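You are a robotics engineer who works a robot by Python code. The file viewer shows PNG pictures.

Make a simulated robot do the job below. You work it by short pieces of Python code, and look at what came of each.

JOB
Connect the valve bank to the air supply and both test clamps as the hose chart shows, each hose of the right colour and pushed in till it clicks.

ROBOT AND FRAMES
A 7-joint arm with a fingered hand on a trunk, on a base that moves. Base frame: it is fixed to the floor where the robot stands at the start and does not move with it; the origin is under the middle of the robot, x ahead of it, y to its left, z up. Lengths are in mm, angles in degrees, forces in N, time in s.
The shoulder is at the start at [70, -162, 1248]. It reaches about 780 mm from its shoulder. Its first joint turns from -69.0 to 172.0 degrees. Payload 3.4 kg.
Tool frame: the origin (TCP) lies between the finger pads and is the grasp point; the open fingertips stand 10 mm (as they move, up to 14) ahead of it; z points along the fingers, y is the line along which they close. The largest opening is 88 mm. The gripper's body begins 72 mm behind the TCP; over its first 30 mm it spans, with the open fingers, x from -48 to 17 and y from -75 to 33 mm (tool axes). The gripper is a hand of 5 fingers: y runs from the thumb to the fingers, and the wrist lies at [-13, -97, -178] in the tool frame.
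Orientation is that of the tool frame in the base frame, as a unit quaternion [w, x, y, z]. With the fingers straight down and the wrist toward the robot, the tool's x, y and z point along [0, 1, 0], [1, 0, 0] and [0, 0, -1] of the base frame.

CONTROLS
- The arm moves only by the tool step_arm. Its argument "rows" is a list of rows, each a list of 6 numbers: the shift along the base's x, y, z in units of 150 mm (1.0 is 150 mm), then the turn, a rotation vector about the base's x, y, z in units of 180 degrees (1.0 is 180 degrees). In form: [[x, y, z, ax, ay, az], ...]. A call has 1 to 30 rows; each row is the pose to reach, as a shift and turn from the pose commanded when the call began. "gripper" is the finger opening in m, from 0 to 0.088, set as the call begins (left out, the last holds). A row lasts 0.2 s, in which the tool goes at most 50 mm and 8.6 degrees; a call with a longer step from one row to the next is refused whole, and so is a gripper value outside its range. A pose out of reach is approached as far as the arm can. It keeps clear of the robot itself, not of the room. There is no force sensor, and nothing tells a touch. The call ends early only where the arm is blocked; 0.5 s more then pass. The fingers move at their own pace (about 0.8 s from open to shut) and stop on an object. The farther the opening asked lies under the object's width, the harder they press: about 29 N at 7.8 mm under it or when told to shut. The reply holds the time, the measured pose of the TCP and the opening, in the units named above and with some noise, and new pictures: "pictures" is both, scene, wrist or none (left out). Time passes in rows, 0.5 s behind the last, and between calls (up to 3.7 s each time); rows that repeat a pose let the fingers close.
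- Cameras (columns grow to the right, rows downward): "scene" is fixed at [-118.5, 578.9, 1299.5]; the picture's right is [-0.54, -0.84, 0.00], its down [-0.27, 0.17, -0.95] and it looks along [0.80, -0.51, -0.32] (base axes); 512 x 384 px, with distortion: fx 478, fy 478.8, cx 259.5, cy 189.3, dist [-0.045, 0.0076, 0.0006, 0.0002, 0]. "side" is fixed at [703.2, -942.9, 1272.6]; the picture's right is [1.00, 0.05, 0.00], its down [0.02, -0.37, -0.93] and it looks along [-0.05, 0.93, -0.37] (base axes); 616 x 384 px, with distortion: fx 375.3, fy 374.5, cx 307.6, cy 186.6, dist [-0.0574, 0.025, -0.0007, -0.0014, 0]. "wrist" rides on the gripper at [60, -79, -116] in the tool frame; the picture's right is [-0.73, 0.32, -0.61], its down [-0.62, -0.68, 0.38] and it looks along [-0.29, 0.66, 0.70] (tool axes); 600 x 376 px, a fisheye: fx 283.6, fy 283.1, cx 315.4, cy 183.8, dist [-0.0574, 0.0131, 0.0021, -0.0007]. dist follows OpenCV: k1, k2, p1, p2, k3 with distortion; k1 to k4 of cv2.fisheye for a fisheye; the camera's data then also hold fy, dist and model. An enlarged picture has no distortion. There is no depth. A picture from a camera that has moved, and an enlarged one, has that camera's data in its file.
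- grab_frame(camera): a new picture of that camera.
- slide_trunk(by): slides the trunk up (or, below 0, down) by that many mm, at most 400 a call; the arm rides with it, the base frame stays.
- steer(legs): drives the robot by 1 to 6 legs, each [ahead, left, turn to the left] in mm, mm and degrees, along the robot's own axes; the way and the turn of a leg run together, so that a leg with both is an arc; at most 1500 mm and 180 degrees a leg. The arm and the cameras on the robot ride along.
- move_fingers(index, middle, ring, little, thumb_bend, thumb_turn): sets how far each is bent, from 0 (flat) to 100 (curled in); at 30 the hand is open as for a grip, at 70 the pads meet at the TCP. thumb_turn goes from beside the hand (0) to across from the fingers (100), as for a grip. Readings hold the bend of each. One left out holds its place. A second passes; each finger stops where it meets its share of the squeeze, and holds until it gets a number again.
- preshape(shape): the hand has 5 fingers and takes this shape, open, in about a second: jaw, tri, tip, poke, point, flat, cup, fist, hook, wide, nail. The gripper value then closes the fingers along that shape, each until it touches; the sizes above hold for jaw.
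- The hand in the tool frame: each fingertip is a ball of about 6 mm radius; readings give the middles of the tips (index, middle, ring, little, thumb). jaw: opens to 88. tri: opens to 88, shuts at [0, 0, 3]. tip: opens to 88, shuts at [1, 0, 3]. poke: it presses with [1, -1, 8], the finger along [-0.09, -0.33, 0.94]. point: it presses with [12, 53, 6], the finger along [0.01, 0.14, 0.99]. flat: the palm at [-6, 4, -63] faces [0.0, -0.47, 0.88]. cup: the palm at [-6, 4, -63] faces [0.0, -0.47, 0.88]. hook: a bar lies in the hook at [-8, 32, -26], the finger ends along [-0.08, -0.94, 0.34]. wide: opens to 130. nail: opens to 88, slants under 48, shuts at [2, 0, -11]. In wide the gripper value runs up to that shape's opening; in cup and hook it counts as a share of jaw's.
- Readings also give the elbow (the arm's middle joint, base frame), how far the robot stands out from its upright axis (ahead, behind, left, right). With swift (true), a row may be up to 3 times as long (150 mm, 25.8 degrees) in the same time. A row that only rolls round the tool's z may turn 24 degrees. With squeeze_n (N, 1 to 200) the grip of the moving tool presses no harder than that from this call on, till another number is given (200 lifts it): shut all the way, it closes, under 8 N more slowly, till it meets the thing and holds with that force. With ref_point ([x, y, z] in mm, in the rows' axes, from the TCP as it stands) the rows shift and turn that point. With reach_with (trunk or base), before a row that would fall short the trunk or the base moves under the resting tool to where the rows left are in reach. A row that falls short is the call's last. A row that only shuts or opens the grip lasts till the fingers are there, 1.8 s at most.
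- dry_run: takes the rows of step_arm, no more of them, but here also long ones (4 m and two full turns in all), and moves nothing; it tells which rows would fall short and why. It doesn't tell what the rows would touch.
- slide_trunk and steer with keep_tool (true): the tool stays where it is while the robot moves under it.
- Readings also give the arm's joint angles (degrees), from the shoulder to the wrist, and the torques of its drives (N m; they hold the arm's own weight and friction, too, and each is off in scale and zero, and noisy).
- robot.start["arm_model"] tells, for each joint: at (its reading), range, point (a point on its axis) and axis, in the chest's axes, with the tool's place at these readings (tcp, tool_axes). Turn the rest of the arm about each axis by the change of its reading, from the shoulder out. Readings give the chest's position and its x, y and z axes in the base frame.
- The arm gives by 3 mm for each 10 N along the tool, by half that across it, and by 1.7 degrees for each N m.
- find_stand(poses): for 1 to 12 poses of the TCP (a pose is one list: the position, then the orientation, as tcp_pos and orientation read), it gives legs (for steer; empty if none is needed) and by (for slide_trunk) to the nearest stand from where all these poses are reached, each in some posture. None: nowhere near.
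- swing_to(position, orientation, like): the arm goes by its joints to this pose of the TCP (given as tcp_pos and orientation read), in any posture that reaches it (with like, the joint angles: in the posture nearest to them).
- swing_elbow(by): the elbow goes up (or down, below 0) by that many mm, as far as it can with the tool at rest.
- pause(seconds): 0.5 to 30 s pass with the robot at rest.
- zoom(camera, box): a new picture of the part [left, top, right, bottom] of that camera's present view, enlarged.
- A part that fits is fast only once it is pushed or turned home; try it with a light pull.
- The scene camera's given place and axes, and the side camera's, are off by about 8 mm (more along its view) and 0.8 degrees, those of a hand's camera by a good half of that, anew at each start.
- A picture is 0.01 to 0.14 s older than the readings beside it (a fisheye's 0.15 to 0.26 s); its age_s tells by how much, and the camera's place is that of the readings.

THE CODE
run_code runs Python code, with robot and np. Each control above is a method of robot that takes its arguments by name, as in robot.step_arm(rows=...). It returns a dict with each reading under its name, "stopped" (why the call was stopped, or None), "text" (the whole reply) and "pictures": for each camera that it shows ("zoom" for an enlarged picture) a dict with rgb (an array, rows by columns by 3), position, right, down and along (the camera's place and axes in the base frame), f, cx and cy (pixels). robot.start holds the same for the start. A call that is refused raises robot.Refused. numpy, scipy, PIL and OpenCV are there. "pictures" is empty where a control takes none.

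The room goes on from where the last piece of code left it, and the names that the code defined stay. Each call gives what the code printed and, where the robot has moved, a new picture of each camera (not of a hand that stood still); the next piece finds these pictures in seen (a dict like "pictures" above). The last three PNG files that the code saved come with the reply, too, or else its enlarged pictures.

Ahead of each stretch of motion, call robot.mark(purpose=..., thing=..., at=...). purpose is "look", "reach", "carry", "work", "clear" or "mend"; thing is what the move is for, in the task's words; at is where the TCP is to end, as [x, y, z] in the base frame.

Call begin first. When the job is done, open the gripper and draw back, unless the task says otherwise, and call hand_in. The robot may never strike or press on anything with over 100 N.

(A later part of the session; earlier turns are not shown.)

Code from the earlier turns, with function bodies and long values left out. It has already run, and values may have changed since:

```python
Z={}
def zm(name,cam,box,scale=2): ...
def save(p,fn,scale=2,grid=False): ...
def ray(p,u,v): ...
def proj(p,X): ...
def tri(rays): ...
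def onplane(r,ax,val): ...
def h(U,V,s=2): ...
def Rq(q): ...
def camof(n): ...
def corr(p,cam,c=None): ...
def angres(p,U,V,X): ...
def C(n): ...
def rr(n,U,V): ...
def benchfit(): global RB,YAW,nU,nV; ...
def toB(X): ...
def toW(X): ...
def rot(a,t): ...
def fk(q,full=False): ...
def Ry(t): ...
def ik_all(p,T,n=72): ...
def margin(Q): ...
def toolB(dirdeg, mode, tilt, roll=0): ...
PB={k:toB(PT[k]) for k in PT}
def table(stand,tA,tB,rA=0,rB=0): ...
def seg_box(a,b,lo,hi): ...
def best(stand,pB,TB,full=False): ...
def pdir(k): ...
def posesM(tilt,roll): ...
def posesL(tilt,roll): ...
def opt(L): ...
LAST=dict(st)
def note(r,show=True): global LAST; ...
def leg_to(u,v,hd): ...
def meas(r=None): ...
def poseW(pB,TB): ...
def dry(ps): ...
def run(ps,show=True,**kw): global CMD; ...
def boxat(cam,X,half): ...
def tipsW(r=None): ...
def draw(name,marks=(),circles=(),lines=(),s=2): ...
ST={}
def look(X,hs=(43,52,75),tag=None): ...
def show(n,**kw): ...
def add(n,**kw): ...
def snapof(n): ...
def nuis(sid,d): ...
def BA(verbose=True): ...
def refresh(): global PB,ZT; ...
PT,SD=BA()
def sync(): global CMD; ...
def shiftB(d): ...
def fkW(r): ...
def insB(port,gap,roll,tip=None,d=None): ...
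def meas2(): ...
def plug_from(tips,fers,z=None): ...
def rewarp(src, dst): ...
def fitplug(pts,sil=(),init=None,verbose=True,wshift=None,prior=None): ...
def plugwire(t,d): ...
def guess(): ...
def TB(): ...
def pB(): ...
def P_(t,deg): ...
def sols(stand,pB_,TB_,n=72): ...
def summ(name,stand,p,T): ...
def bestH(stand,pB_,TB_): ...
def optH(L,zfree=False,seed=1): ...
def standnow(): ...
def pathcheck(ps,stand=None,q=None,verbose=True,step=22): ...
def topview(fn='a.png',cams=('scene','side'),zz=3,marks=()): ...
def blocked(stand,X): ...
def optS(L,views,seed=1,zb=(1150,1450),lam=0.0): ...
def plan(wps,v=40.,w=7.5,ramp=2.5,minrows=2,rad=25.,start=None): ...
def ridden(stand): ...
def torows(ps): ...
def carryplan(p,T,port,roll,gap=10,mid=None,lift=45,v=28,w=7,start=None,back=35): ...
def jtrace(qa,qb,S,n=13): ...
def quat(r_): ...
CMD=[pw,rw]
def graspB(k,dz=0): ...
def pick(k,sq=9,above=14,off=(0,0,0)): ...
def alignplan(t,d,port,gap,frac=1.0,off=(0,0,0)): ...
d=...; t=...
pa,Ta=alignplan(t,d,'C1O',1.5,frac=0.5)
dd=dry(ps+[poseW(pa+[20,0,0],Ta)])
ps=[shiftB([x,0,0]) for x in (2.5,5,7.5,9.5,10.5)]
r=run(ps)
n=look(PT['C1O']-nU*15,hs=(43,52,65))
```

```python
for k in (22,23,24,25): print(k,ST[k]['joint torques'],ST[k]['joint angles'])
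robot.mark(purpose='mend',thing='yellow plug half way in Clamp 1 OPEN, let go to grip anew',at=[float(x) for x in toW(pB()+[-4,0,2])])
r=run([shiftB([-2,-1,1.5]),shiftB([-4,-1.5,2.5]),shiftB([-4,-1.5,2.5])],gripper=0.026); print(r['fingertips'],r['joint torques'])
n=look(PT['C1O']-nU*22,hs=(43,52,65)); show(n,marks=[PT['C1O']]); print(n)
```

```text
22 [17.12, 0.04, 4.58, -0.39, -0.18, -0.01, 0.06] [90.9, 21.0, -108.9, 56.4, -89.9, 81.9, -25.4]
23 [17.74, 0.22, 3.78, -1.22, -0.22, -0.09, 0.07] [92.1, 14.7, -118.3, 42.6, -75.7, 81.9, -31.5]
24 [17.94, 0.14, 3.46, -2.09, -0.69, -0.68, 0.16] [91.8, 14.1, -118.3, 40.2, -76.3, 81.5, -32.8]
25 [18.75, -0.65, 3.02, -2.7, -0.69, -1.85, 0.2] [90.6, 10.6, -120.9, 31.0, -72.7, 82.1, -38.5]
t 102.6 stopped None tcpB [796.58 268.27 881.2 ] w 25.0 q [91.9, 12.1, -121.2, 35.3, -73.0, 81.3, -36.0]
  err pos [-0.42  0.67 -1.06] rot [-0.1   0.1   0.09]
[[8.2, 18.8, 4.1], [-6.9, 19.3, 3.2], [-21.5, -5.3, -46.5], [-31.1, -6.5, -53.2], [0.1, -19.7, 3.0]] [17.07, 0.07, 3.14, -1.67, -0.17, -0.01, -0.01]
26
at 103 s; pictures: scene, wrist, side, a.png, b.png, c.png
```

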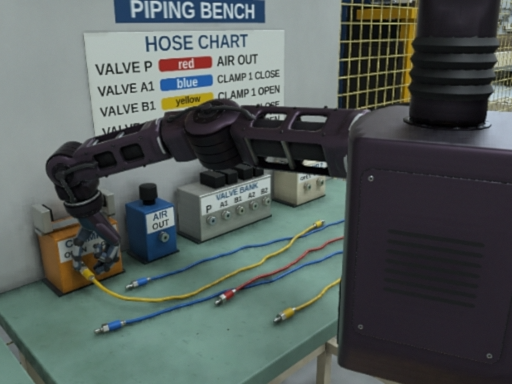

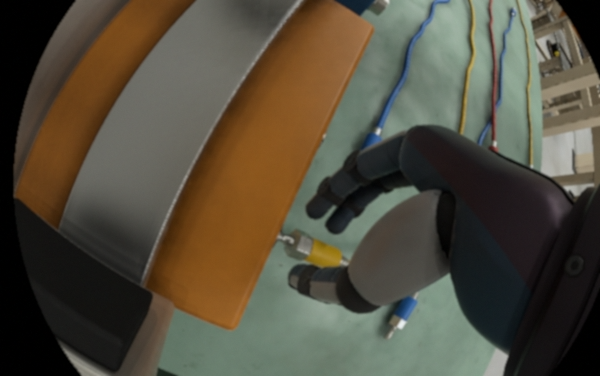

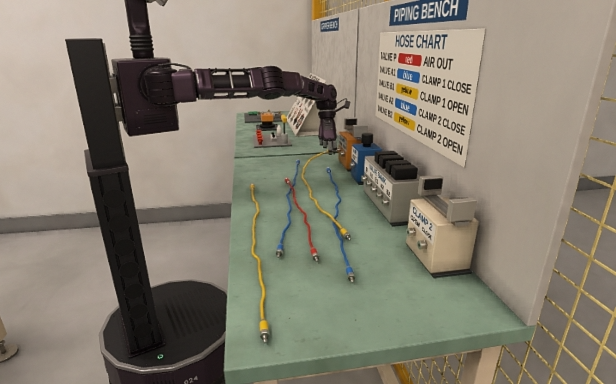

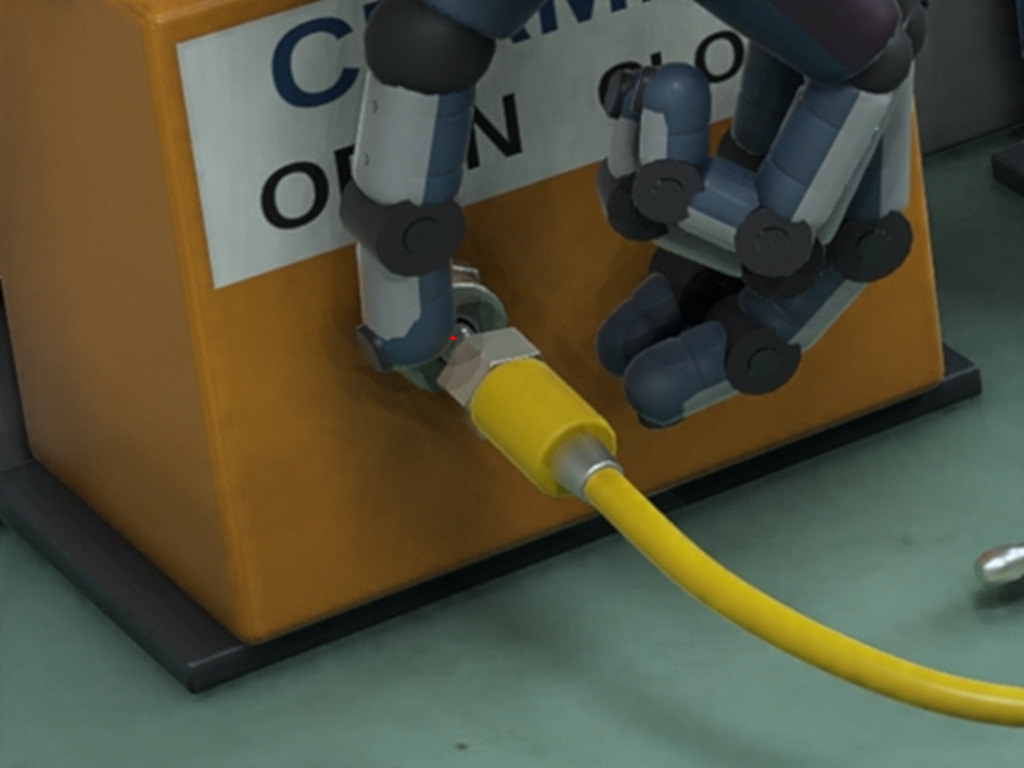

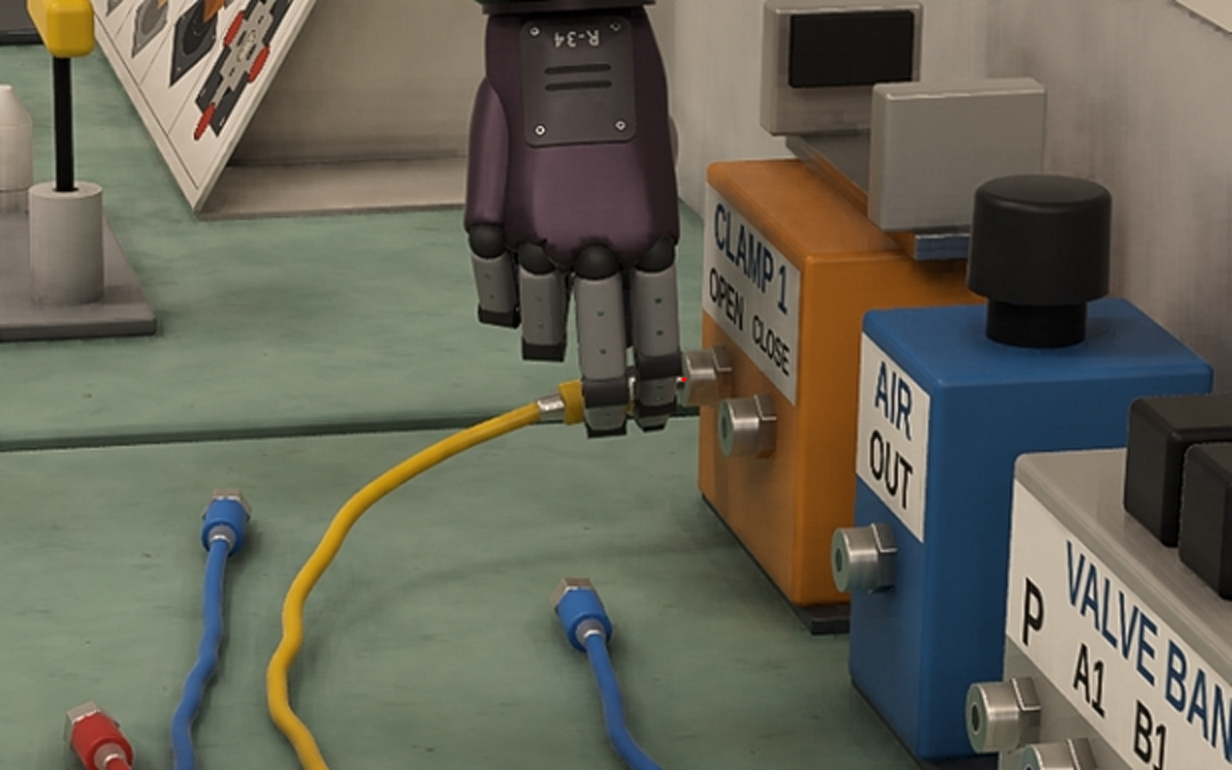

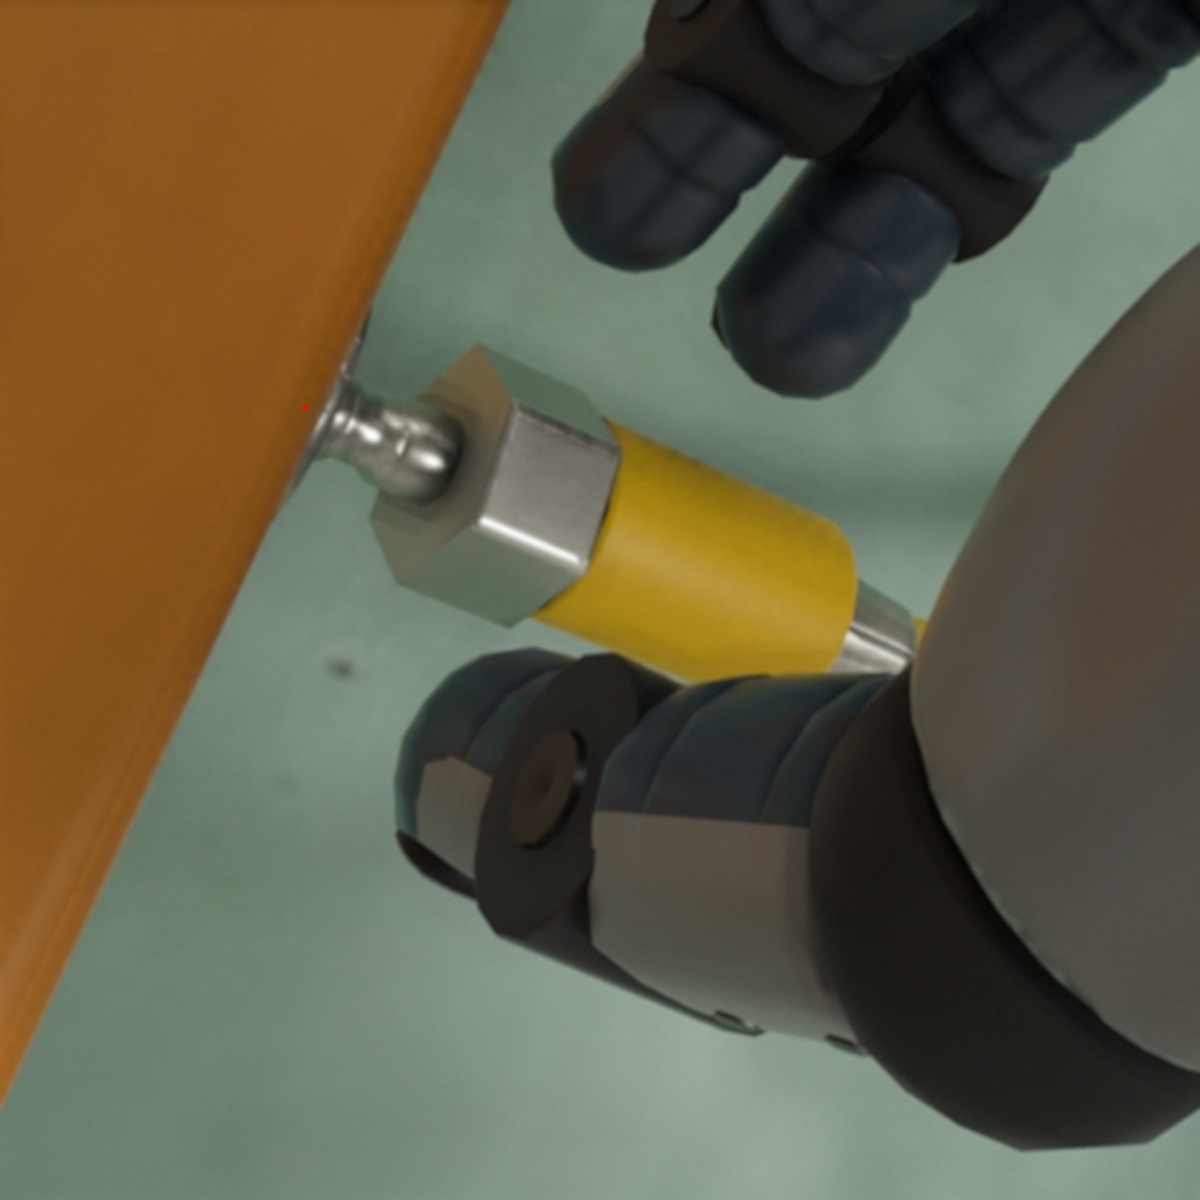

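```python
t,d,ws=fitplug([('s26',538,408,52),('c26',603,481,52),('w26',432,462,14)],[('w26',615,422),('w26',835,522),('w26',535,617),('w26',690,683),('c26',548,367),('c26',610,430),('c26',474,414),('c26',545,487)],(PB['C1O']+[6,0,0],np.array([.98,0,.17])))
print(t-PB['C1O'],'in tool',TB().T@(t-pB()),TB().T@d)
def force(r,base):
    q=np.array(r['joint angles']); p_,T_,Pj,Aj=fk(q,True); A=np.array(r['chest axes']).T
    X=p_+T_@np.array([0,-2,2.]); J=np.array([np.cross(Aj[i],X-Pj[i]) for i in range(7)])/1000
    dt=np.array(r['joint torques'])-np.array(base['joint torques'])
    Wt_=np.array([0,0,.0,1.,8,8,5]); F=np.linalg.lstsq(np.vstack([J*Wt_[:,None],0.06*np.eye(3)]),np.concatenate([dt*Wt_,np.zeros(3)]),rcond=None)[0]
    return toB(A@F)
for k in (24,25): print(k,force(ST[k],ST[23]),force(ST[k],ST[26]))
show(26,lines=plugwire(t,d))
```

```text
tip [819.97 273.37 877.41] yaw,pitch [0.97 9.36] wshift [-0.65  0.18  1.46] sd [0.36 0.51 1.33 0.52 1.54] maxres 2.6
[3.38 0.   1.2 ] in tool [21.09 -6.42  9.92] [ 0.97 -0.23 -0.  ]
24 [3.77 0.42 0.13] [ 4.72  0.26 -4.24]
25 [8.03 3.84 1.73] [ 8.95  3.64 -2.38]
at 103 s; pictures: a.png, b.png, c.png
```

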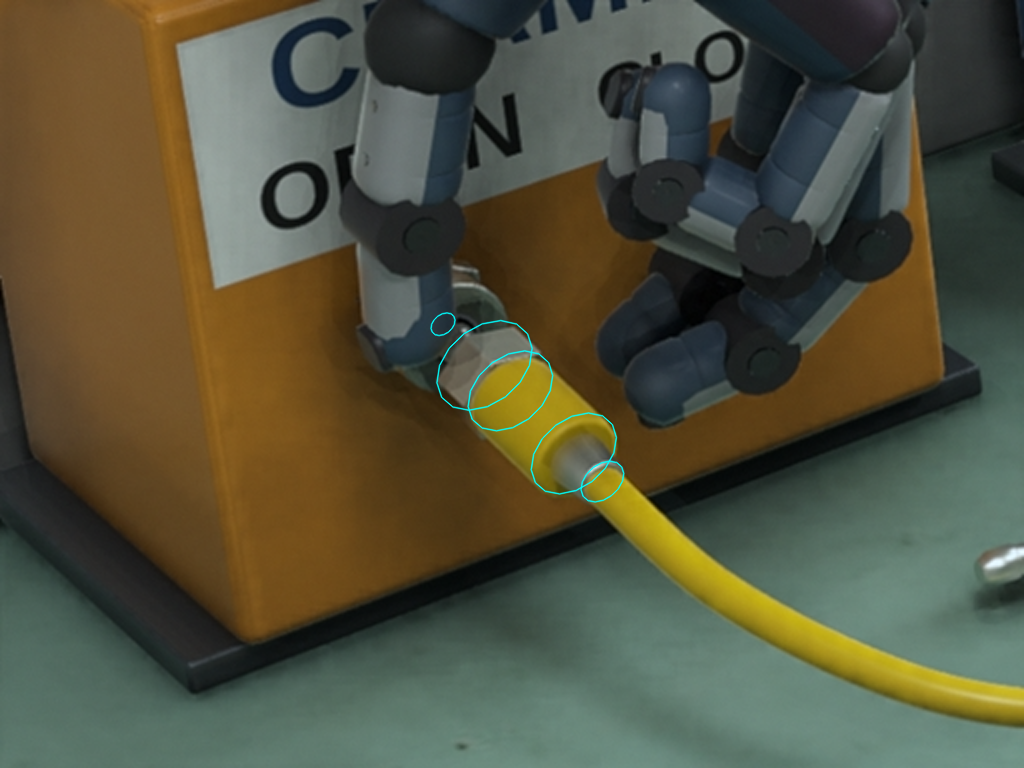

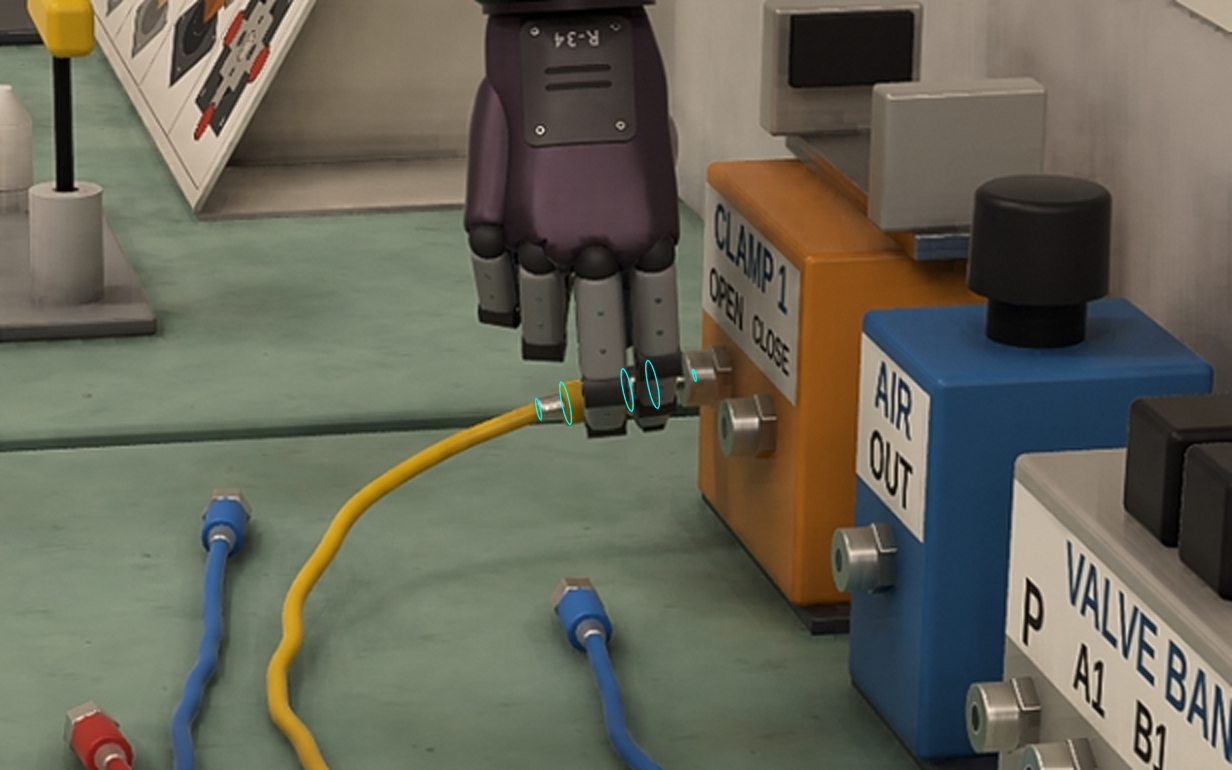

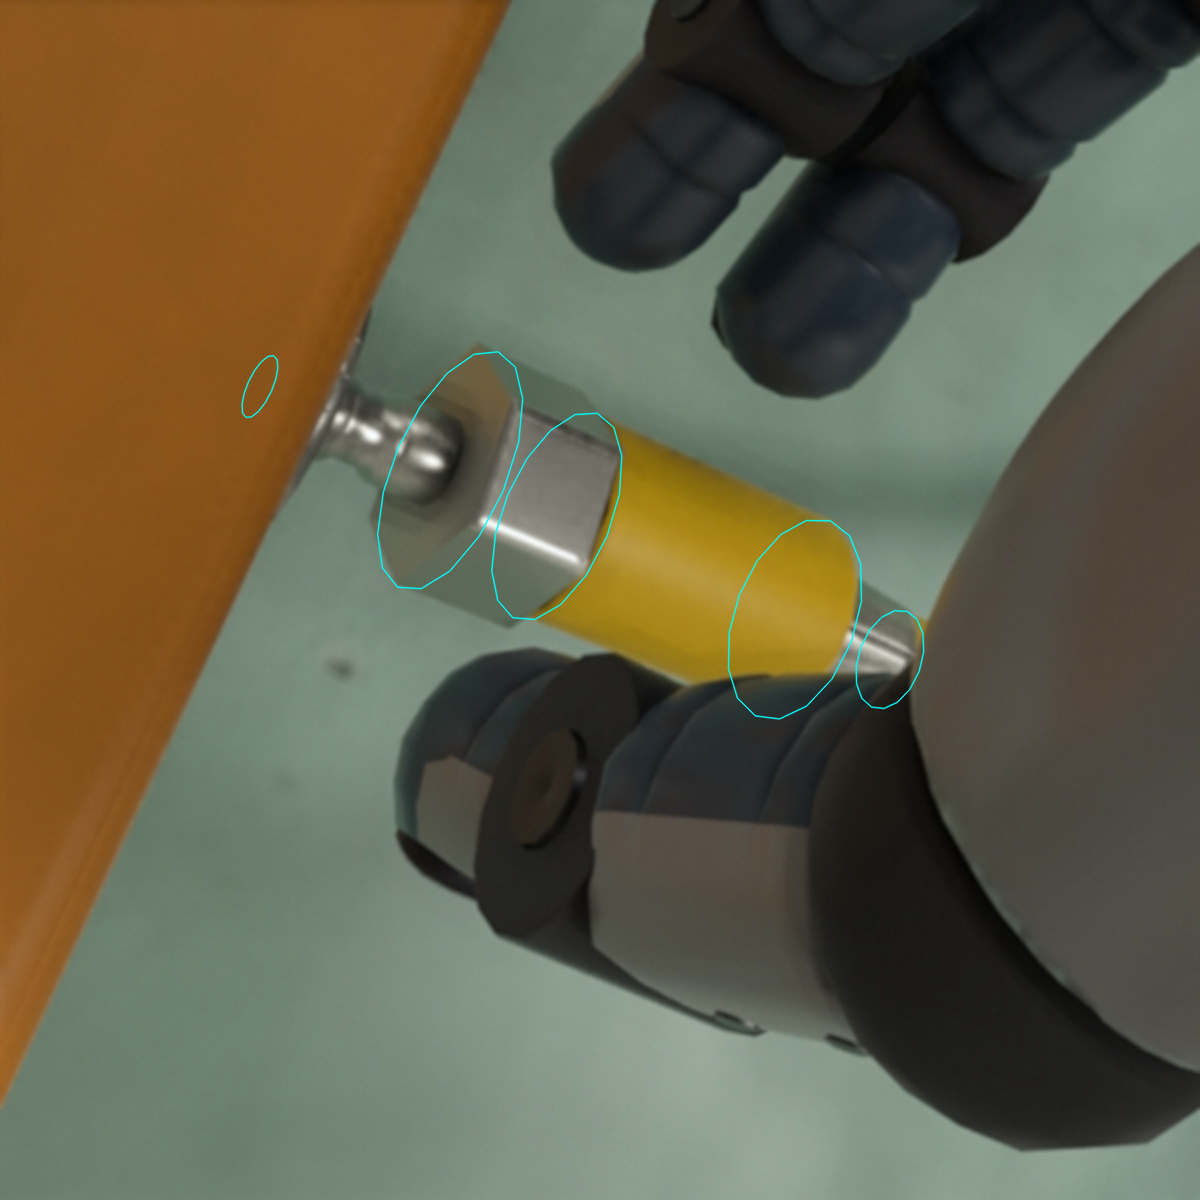

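```python
CMD[0]=CMD[0]+toW(np.array([-0.6,0,-0.3]))
Tn=toolB(0,'A',10,30); pn=t-36.5*d-Tn@np.array([0,-2.0,1.0])
pl=PB['C1O']+[4.5-36.5,0,0]-Tn@np.array([0,-2.0,1.0])
print(pB(),pn,pl)
ps=plan([poseW(pn,Tn)],v=6,w=3.5,ramp=1)
dd=dry(ps+[poseW(pl,Tn),poseW(pl+[18,0,0],Tn)])
if 'every row' in dd['text']:
    r=run(ps)
    r=run([shiftB([0,0,0])],gripper=0.0,squeeze_n=5); print(r['fingertips'],r['joint torques'])
    n=look(PT['C1O']-nU*25,hs=(43,52,70)); show(n); print(n)
```

```text
[796.4  267.6  881.96] [783.78 270.53 871.32] [784.41 271.14 876.06]
dry 6 every row is in reach
fingertips at the last pose, as now bent (base frame): [[736.0, 427.0, 865.0], [721.0, 424.0, 863.0], [700.0, 417.0, 916.0], [690.0, 413.0, 920.0], [721.0, 458.0, 884.0]]
t 103.8 stopped None tcpB [782.12 270.07 873.2 ] w 25.0 q [97.3, 20.2, -126.8, 58.8, -76.2, 66.8, -27.5]
  err pos [-1.66 -0.46  1.88] rot [ 0.07  0.07 -0.12]
t 104.9 stopped None tcpB [782.21 269.54 873.1 ] w 5.1 q [97.2, 20.3, -126.7, 58.6, -76.1, 66.9, -27.6]
  err pos [-1.57 -0.99  1.78] rot [ 0.21  0.27 -0.06]
[[7.6, 9.6, 5.3], [-6.6, 9.5, 4.3], [-20.3, -5.3, -46.2], [-30.2, -6.4, -51.6], [-0.2, -13.3, 2.8]] [16.88, -1.42, 4.69, -1.39, -0.11, -0.32, 0.0]
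27
at 105 s; pictures: scene, wrist, side, a.png, b.png, c.png
```

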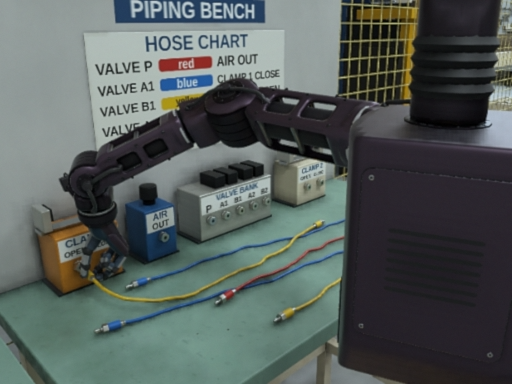

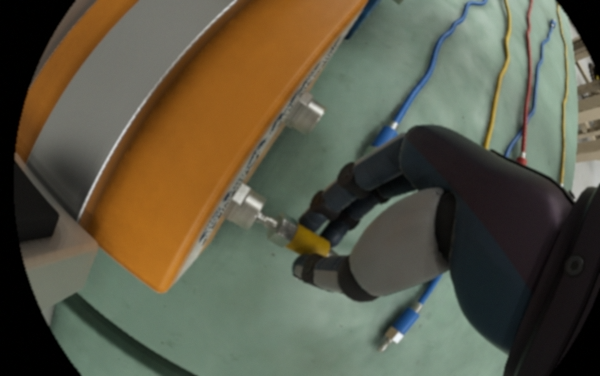

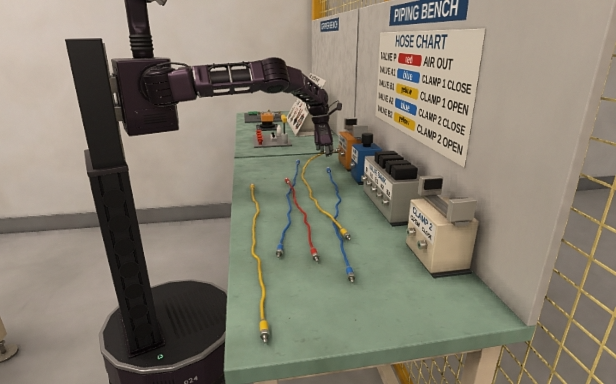

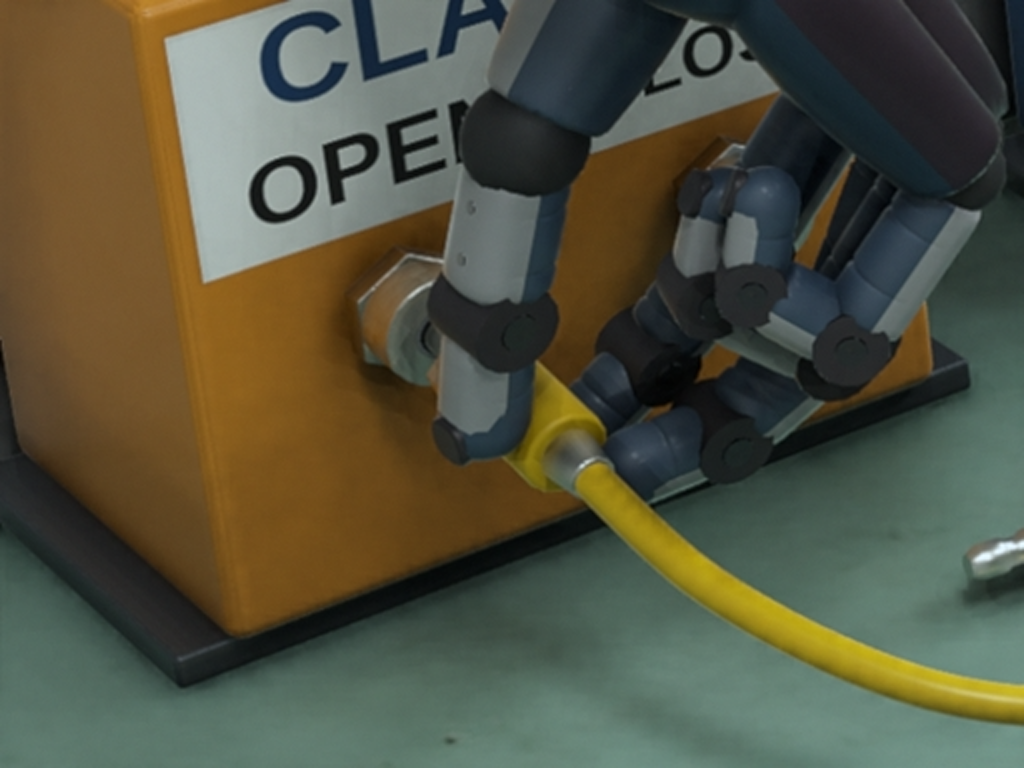

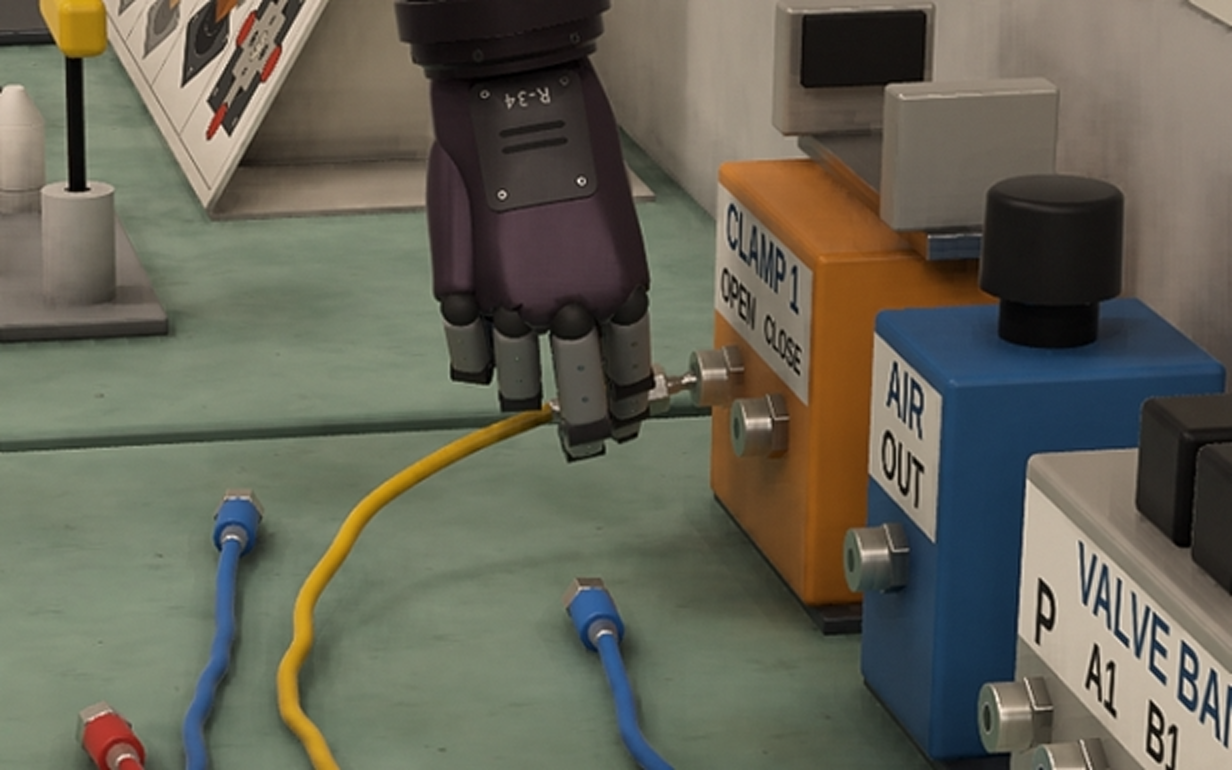

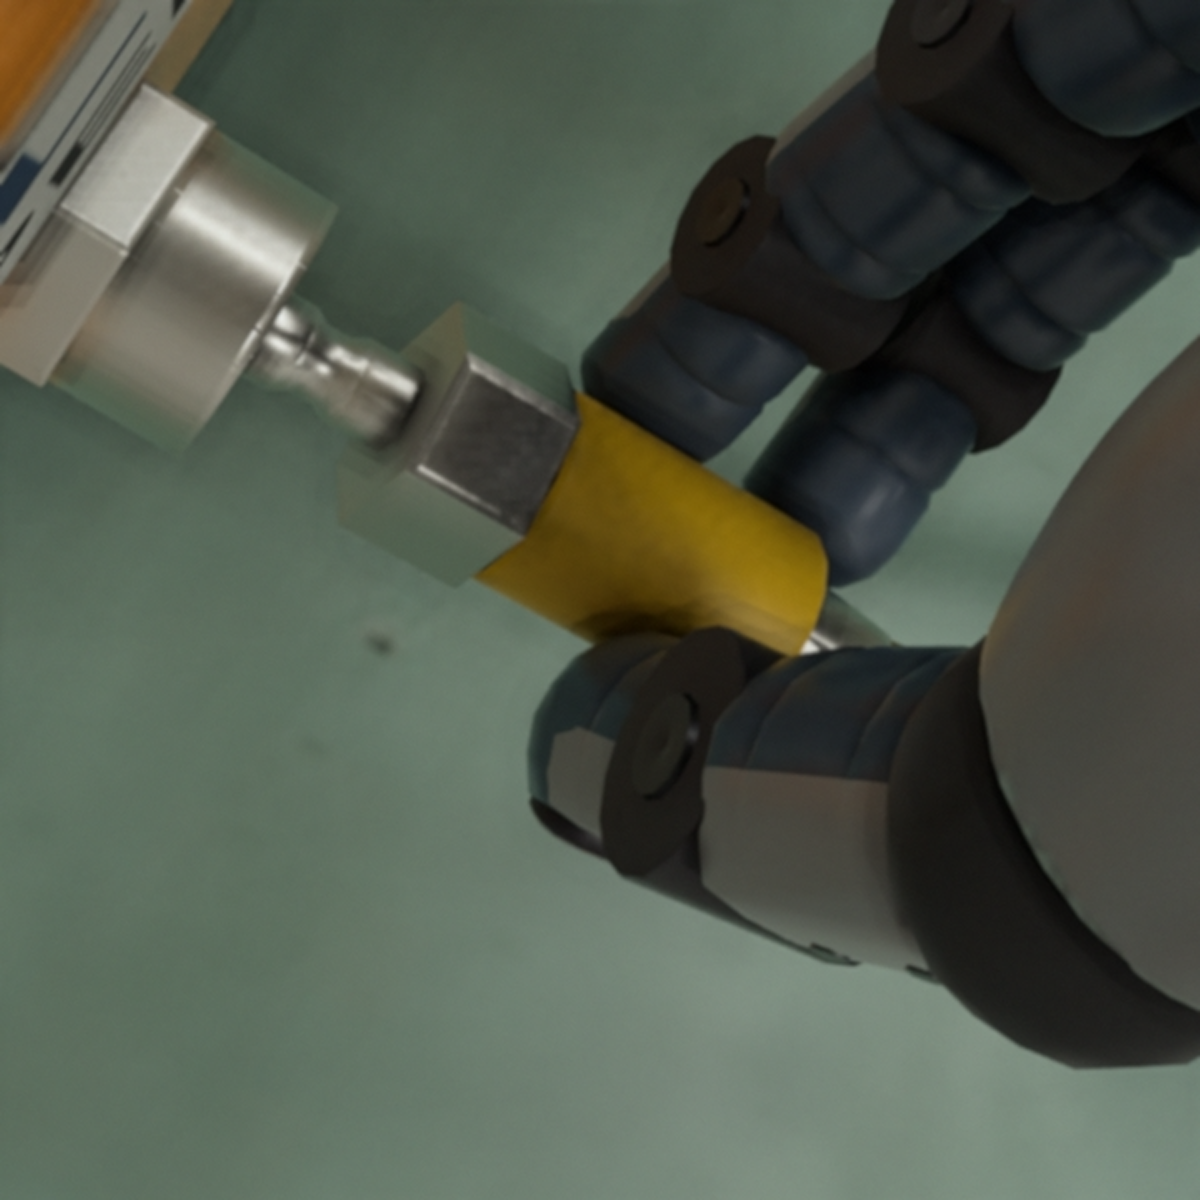

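```python
r=run([shiftB([0.4,0.5,2.2]),shiftB([0.9,1.0,4.4])]); print(r['fingertips'],r['joint torques'])
r=note(robot.move_fingers(ring=83)); print(r['fingertips'],r['bend'],r['joint torques'])
n=look(PT['C1O']-nU*30,hs=(43,52,70)); tw=tipsW(); show(n,circles=[(tw[2],5.7)]); print(n)
```

```text
t 105.9 stopped None tcpB [783.92 270.8  875.9 ] w 6.5 q [97.3, 19.9, -126.4, 57.7, -75.8, 67.6, -28.2]
  err pos [-0.76 -0.74  0.18] rot [ 0.01  0.41 -0.04]
[[6.8, 9.8, 4.0], [-7.3, 9.8, 2.8], [-20.7, -4.8, -51.4], [-30.9, -5.1, -57.5], [-0.2, -13.3, 2.8]] [18.77, -1.06, 5.05, -2.33, -0.54, -0.62, 0.05]
t 106.8 stopped None tcpB [783.99 271.09 876.3 ] w 8.8 q [97.4, 19.9, -126.4, 57.7, -75.8, 67.6, -28.2]
[[8.2, 9.4, 4.5], [-7.3, 9.8, 2.8], [-20.7, -5.0, -48.6], [-30.8, -4.9, -57.4], [0.1, -11.7, 2.6]] [64.0, 66.0, 97.0, 100.0, 66.0, 100.0] [18.32, -0.56, 4.7, -2.06, -0.53, -0.64, 0.09]
28
at 107 s; pictures: scene, wrist, side, a.png, b.png, c.png
```

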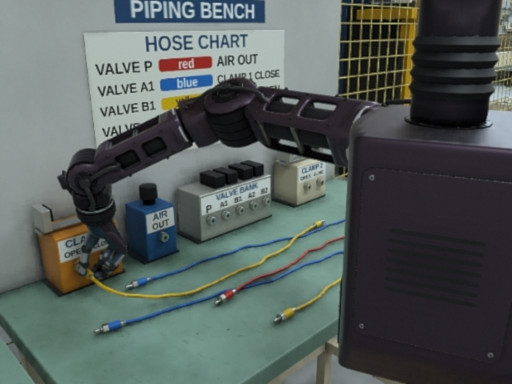

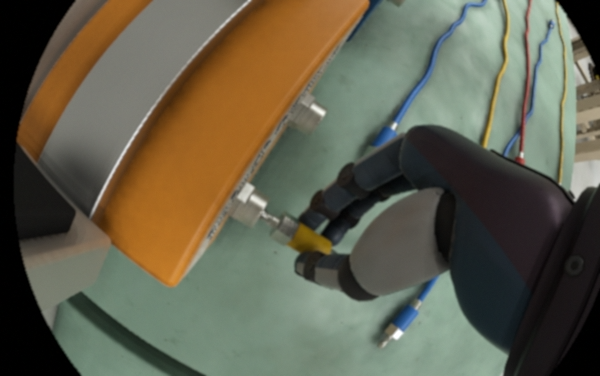

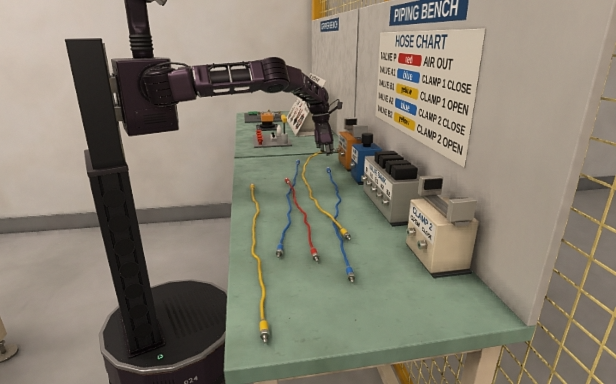

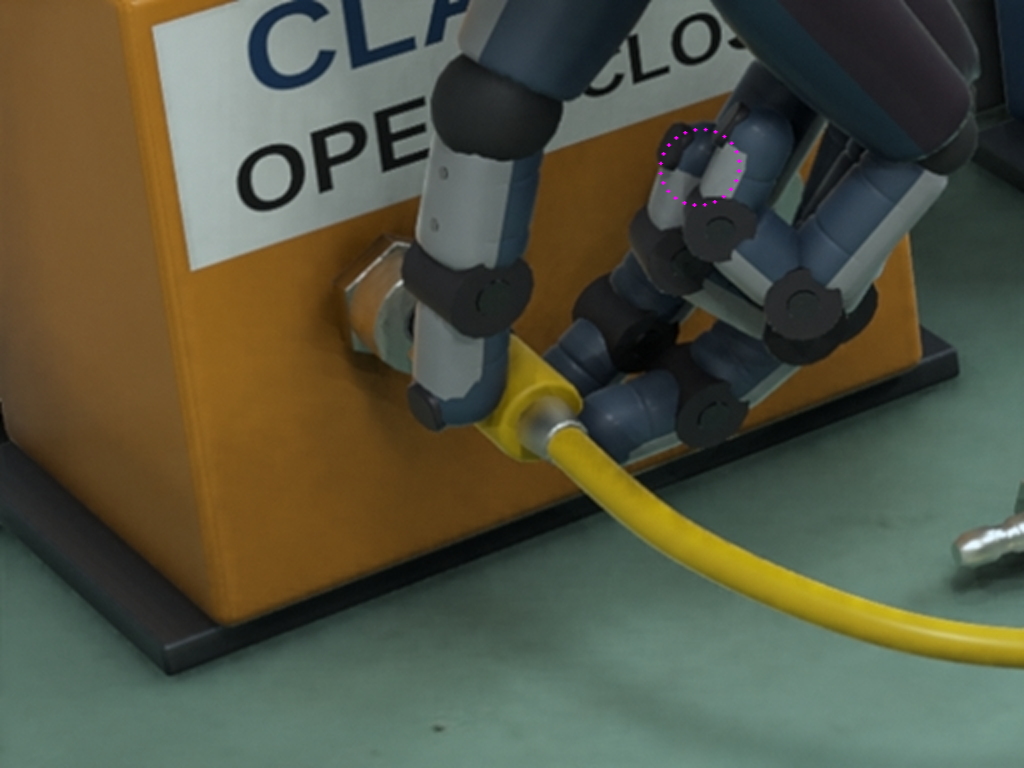

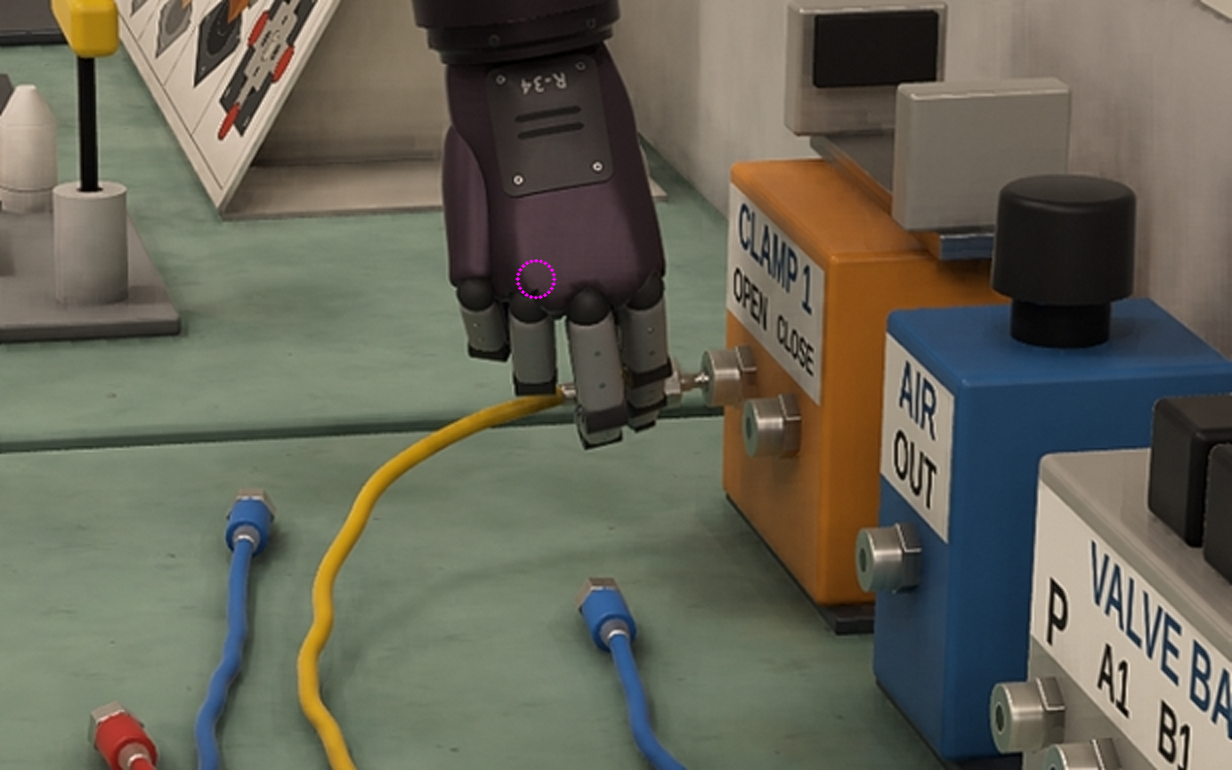

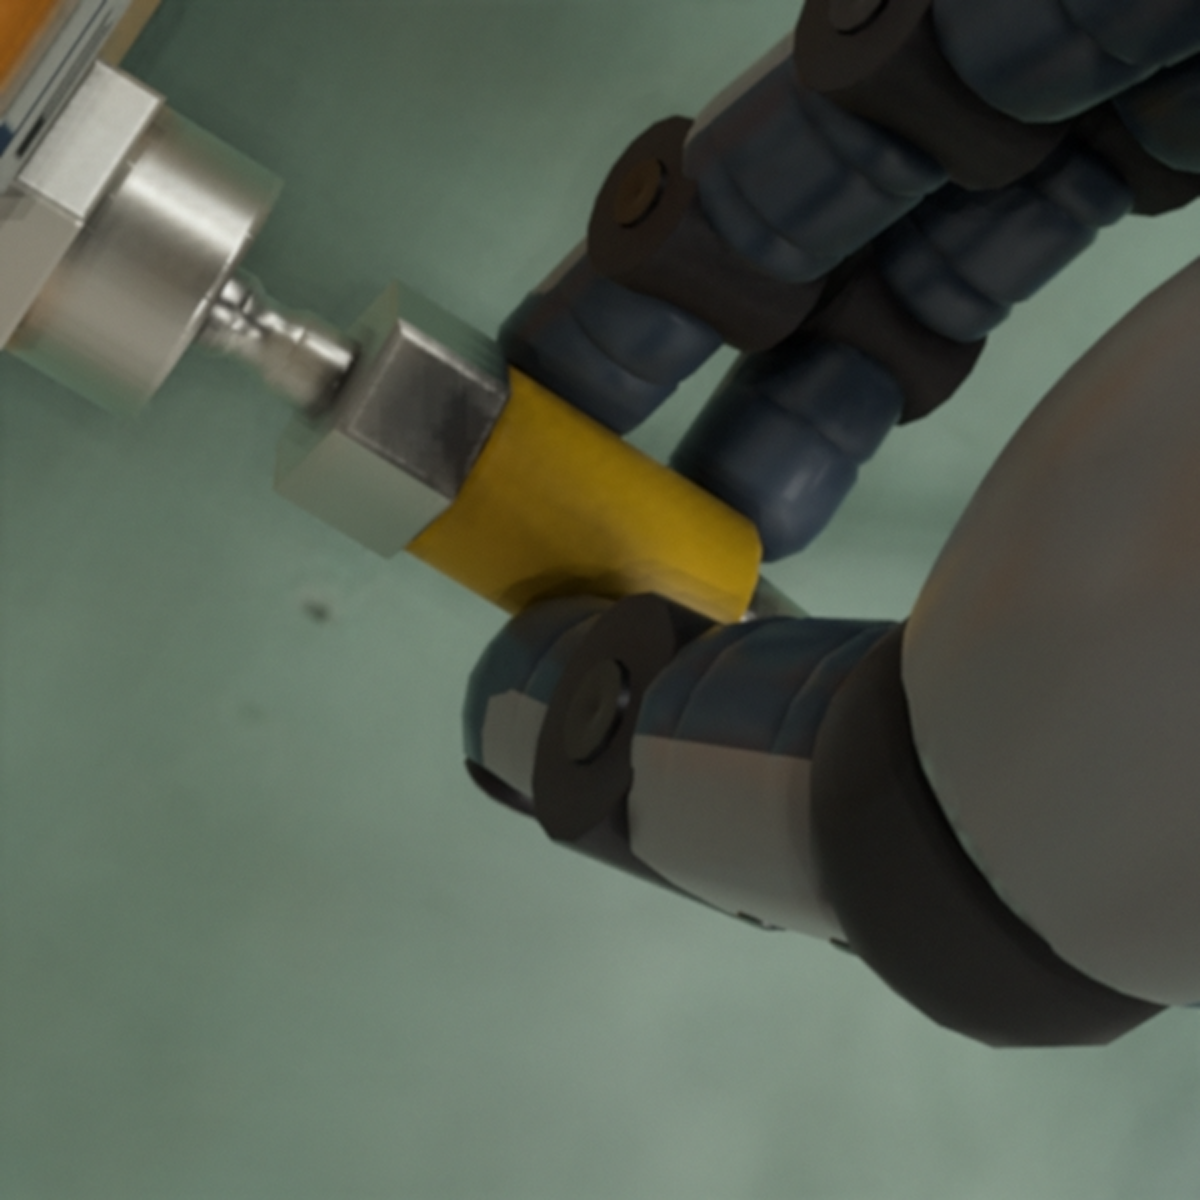

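```python
print(LAST['text']); print(force(LAST,ST[27]))
n=look(PT['C1O']-nU*30,hs=(43,52,70)); save(Z[f'c{n}'],'a.png')
```

```text
time_s: 106.8
tcp_pos: [705.9, 435.7, 876.3]
orientation: [-0.265, 0.959, 0.082, 0.053]
width: 8.8
shape: fingers
bend: [64.0, 66.0, 97.0, 100.0, 66.0, 100.0]
fingertips: [[8.2, 9.4, 4.5], [-7.3, 9.8, 2.8], [-20.7, -5.0, -48.6], [-30.8, -4.9, -57.4], [0.1, -11.7, 2.6]]
joint angles: [97.4, 19.9, -126.4, 57.7, -75.8, 67.6, -28.2]
joint torques: [18.32, -0.56, 4.7, -2.06, -0.53, -0.64, 0.09]
elbow: [535.1, 216.9, 1168.7]
trunk travel left (down, up): [-631.0, 309.0]
robot x, y, heading: [92.7, 211.7, 34.1]
stands out: [691.0, 261.0, 261.0, 323.0]
chest position: [93.7, 212.1, 1148.2]
chest axes: [[0.8275, 0.5615, -0.0009], [-0.5615, 0.8275, 0.0014], [0.0015, -0.0007, 1.0]]
[ 3.33  0.05 -1.75]
at 107 s; pictures: a.png
```

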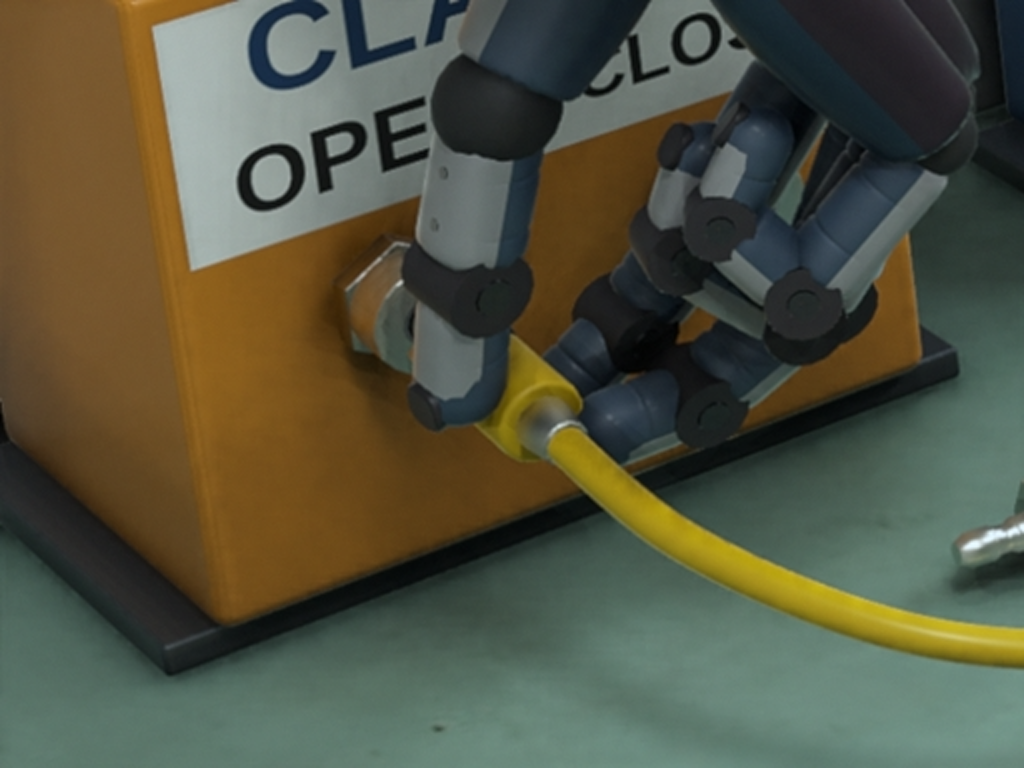

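```python
import time, inspect
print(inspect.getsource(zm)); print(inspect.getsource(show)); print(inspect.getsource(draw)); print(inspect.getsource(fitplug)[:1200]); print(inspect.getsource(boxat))
n=look(meas()[0]+toW(np.array([-5,0,5.])),hs=(70,70,90)); show(n); print(n)
```

```text
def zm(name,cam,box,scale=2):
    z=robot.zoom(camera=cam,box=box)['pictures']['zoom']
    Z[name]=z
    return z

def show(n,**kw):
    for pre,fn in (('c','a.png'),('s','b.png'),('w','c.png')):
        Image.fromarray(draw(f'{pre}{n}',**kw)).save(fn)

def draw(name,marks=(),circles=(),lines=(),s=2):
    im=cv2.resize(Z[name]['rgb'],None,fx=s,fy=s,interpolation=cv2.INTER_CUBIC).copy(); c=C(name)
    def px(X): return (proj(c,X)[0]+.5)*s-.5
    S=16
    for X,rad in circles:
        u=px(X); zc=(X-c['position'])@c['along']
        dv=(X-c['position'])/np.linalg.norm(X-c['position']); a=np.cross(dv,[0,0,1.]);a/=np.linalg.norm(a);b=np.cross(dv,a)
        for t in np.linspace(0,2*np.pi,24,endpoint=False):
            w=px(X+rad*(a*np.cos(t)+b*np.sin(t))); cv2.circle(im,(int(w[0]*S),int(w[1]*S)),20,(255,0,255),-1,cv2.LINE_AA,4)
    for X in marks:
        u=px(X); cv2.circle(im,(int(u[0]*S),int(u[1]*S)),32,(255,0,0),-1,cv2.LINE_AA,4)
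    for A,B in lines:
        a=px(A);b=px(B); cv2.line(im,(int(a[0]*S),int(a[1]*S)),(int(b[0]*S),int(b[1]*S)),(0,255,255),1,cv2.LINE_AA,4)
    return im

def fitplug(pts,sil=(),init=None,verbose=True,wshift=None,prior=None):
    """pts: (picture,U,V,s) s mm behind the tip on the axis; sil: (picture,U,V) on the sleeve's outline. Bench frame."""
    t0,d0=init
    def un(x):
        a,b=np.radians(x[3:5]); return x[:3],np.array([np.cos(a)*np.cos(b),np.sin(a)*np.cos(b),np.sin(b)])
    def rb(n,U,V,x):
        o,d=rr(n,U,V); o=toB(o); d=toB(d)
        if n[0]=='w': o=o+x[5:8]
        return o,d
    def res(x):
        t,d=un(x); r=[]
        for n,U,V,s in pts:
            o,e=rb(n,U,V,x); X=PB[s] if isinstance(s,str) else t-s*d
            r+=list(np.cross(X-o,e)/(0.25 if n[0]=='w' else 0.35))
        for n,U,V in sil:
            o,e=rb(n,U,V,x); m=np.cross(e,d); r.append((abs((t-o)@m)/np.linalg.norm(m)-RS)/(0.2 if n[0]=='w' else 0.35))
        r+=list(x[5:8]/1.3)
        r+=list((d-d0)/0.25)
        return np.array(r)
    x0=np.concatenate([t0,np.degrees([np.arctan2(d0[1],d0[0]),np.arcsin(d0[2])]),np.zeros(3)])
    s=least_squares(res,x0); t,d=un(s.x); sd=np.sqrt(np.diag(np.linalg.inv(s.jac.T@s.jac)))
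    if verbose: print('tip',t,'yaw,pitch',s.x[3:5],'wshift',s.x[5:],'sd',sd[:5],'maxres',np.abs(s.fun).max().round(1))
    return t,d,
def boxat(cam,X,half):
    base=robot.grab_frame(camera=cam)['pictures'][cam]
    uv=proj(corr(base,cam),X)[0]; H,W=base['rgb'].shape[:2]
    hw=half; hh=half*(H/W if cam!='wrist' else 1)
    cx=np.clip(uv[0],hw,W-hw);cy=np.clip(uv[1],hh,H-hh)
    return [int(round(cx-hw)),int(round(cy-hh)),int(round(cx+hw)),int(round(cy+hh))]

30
at 107 s; pictures: a.png, b.png, c.png
```

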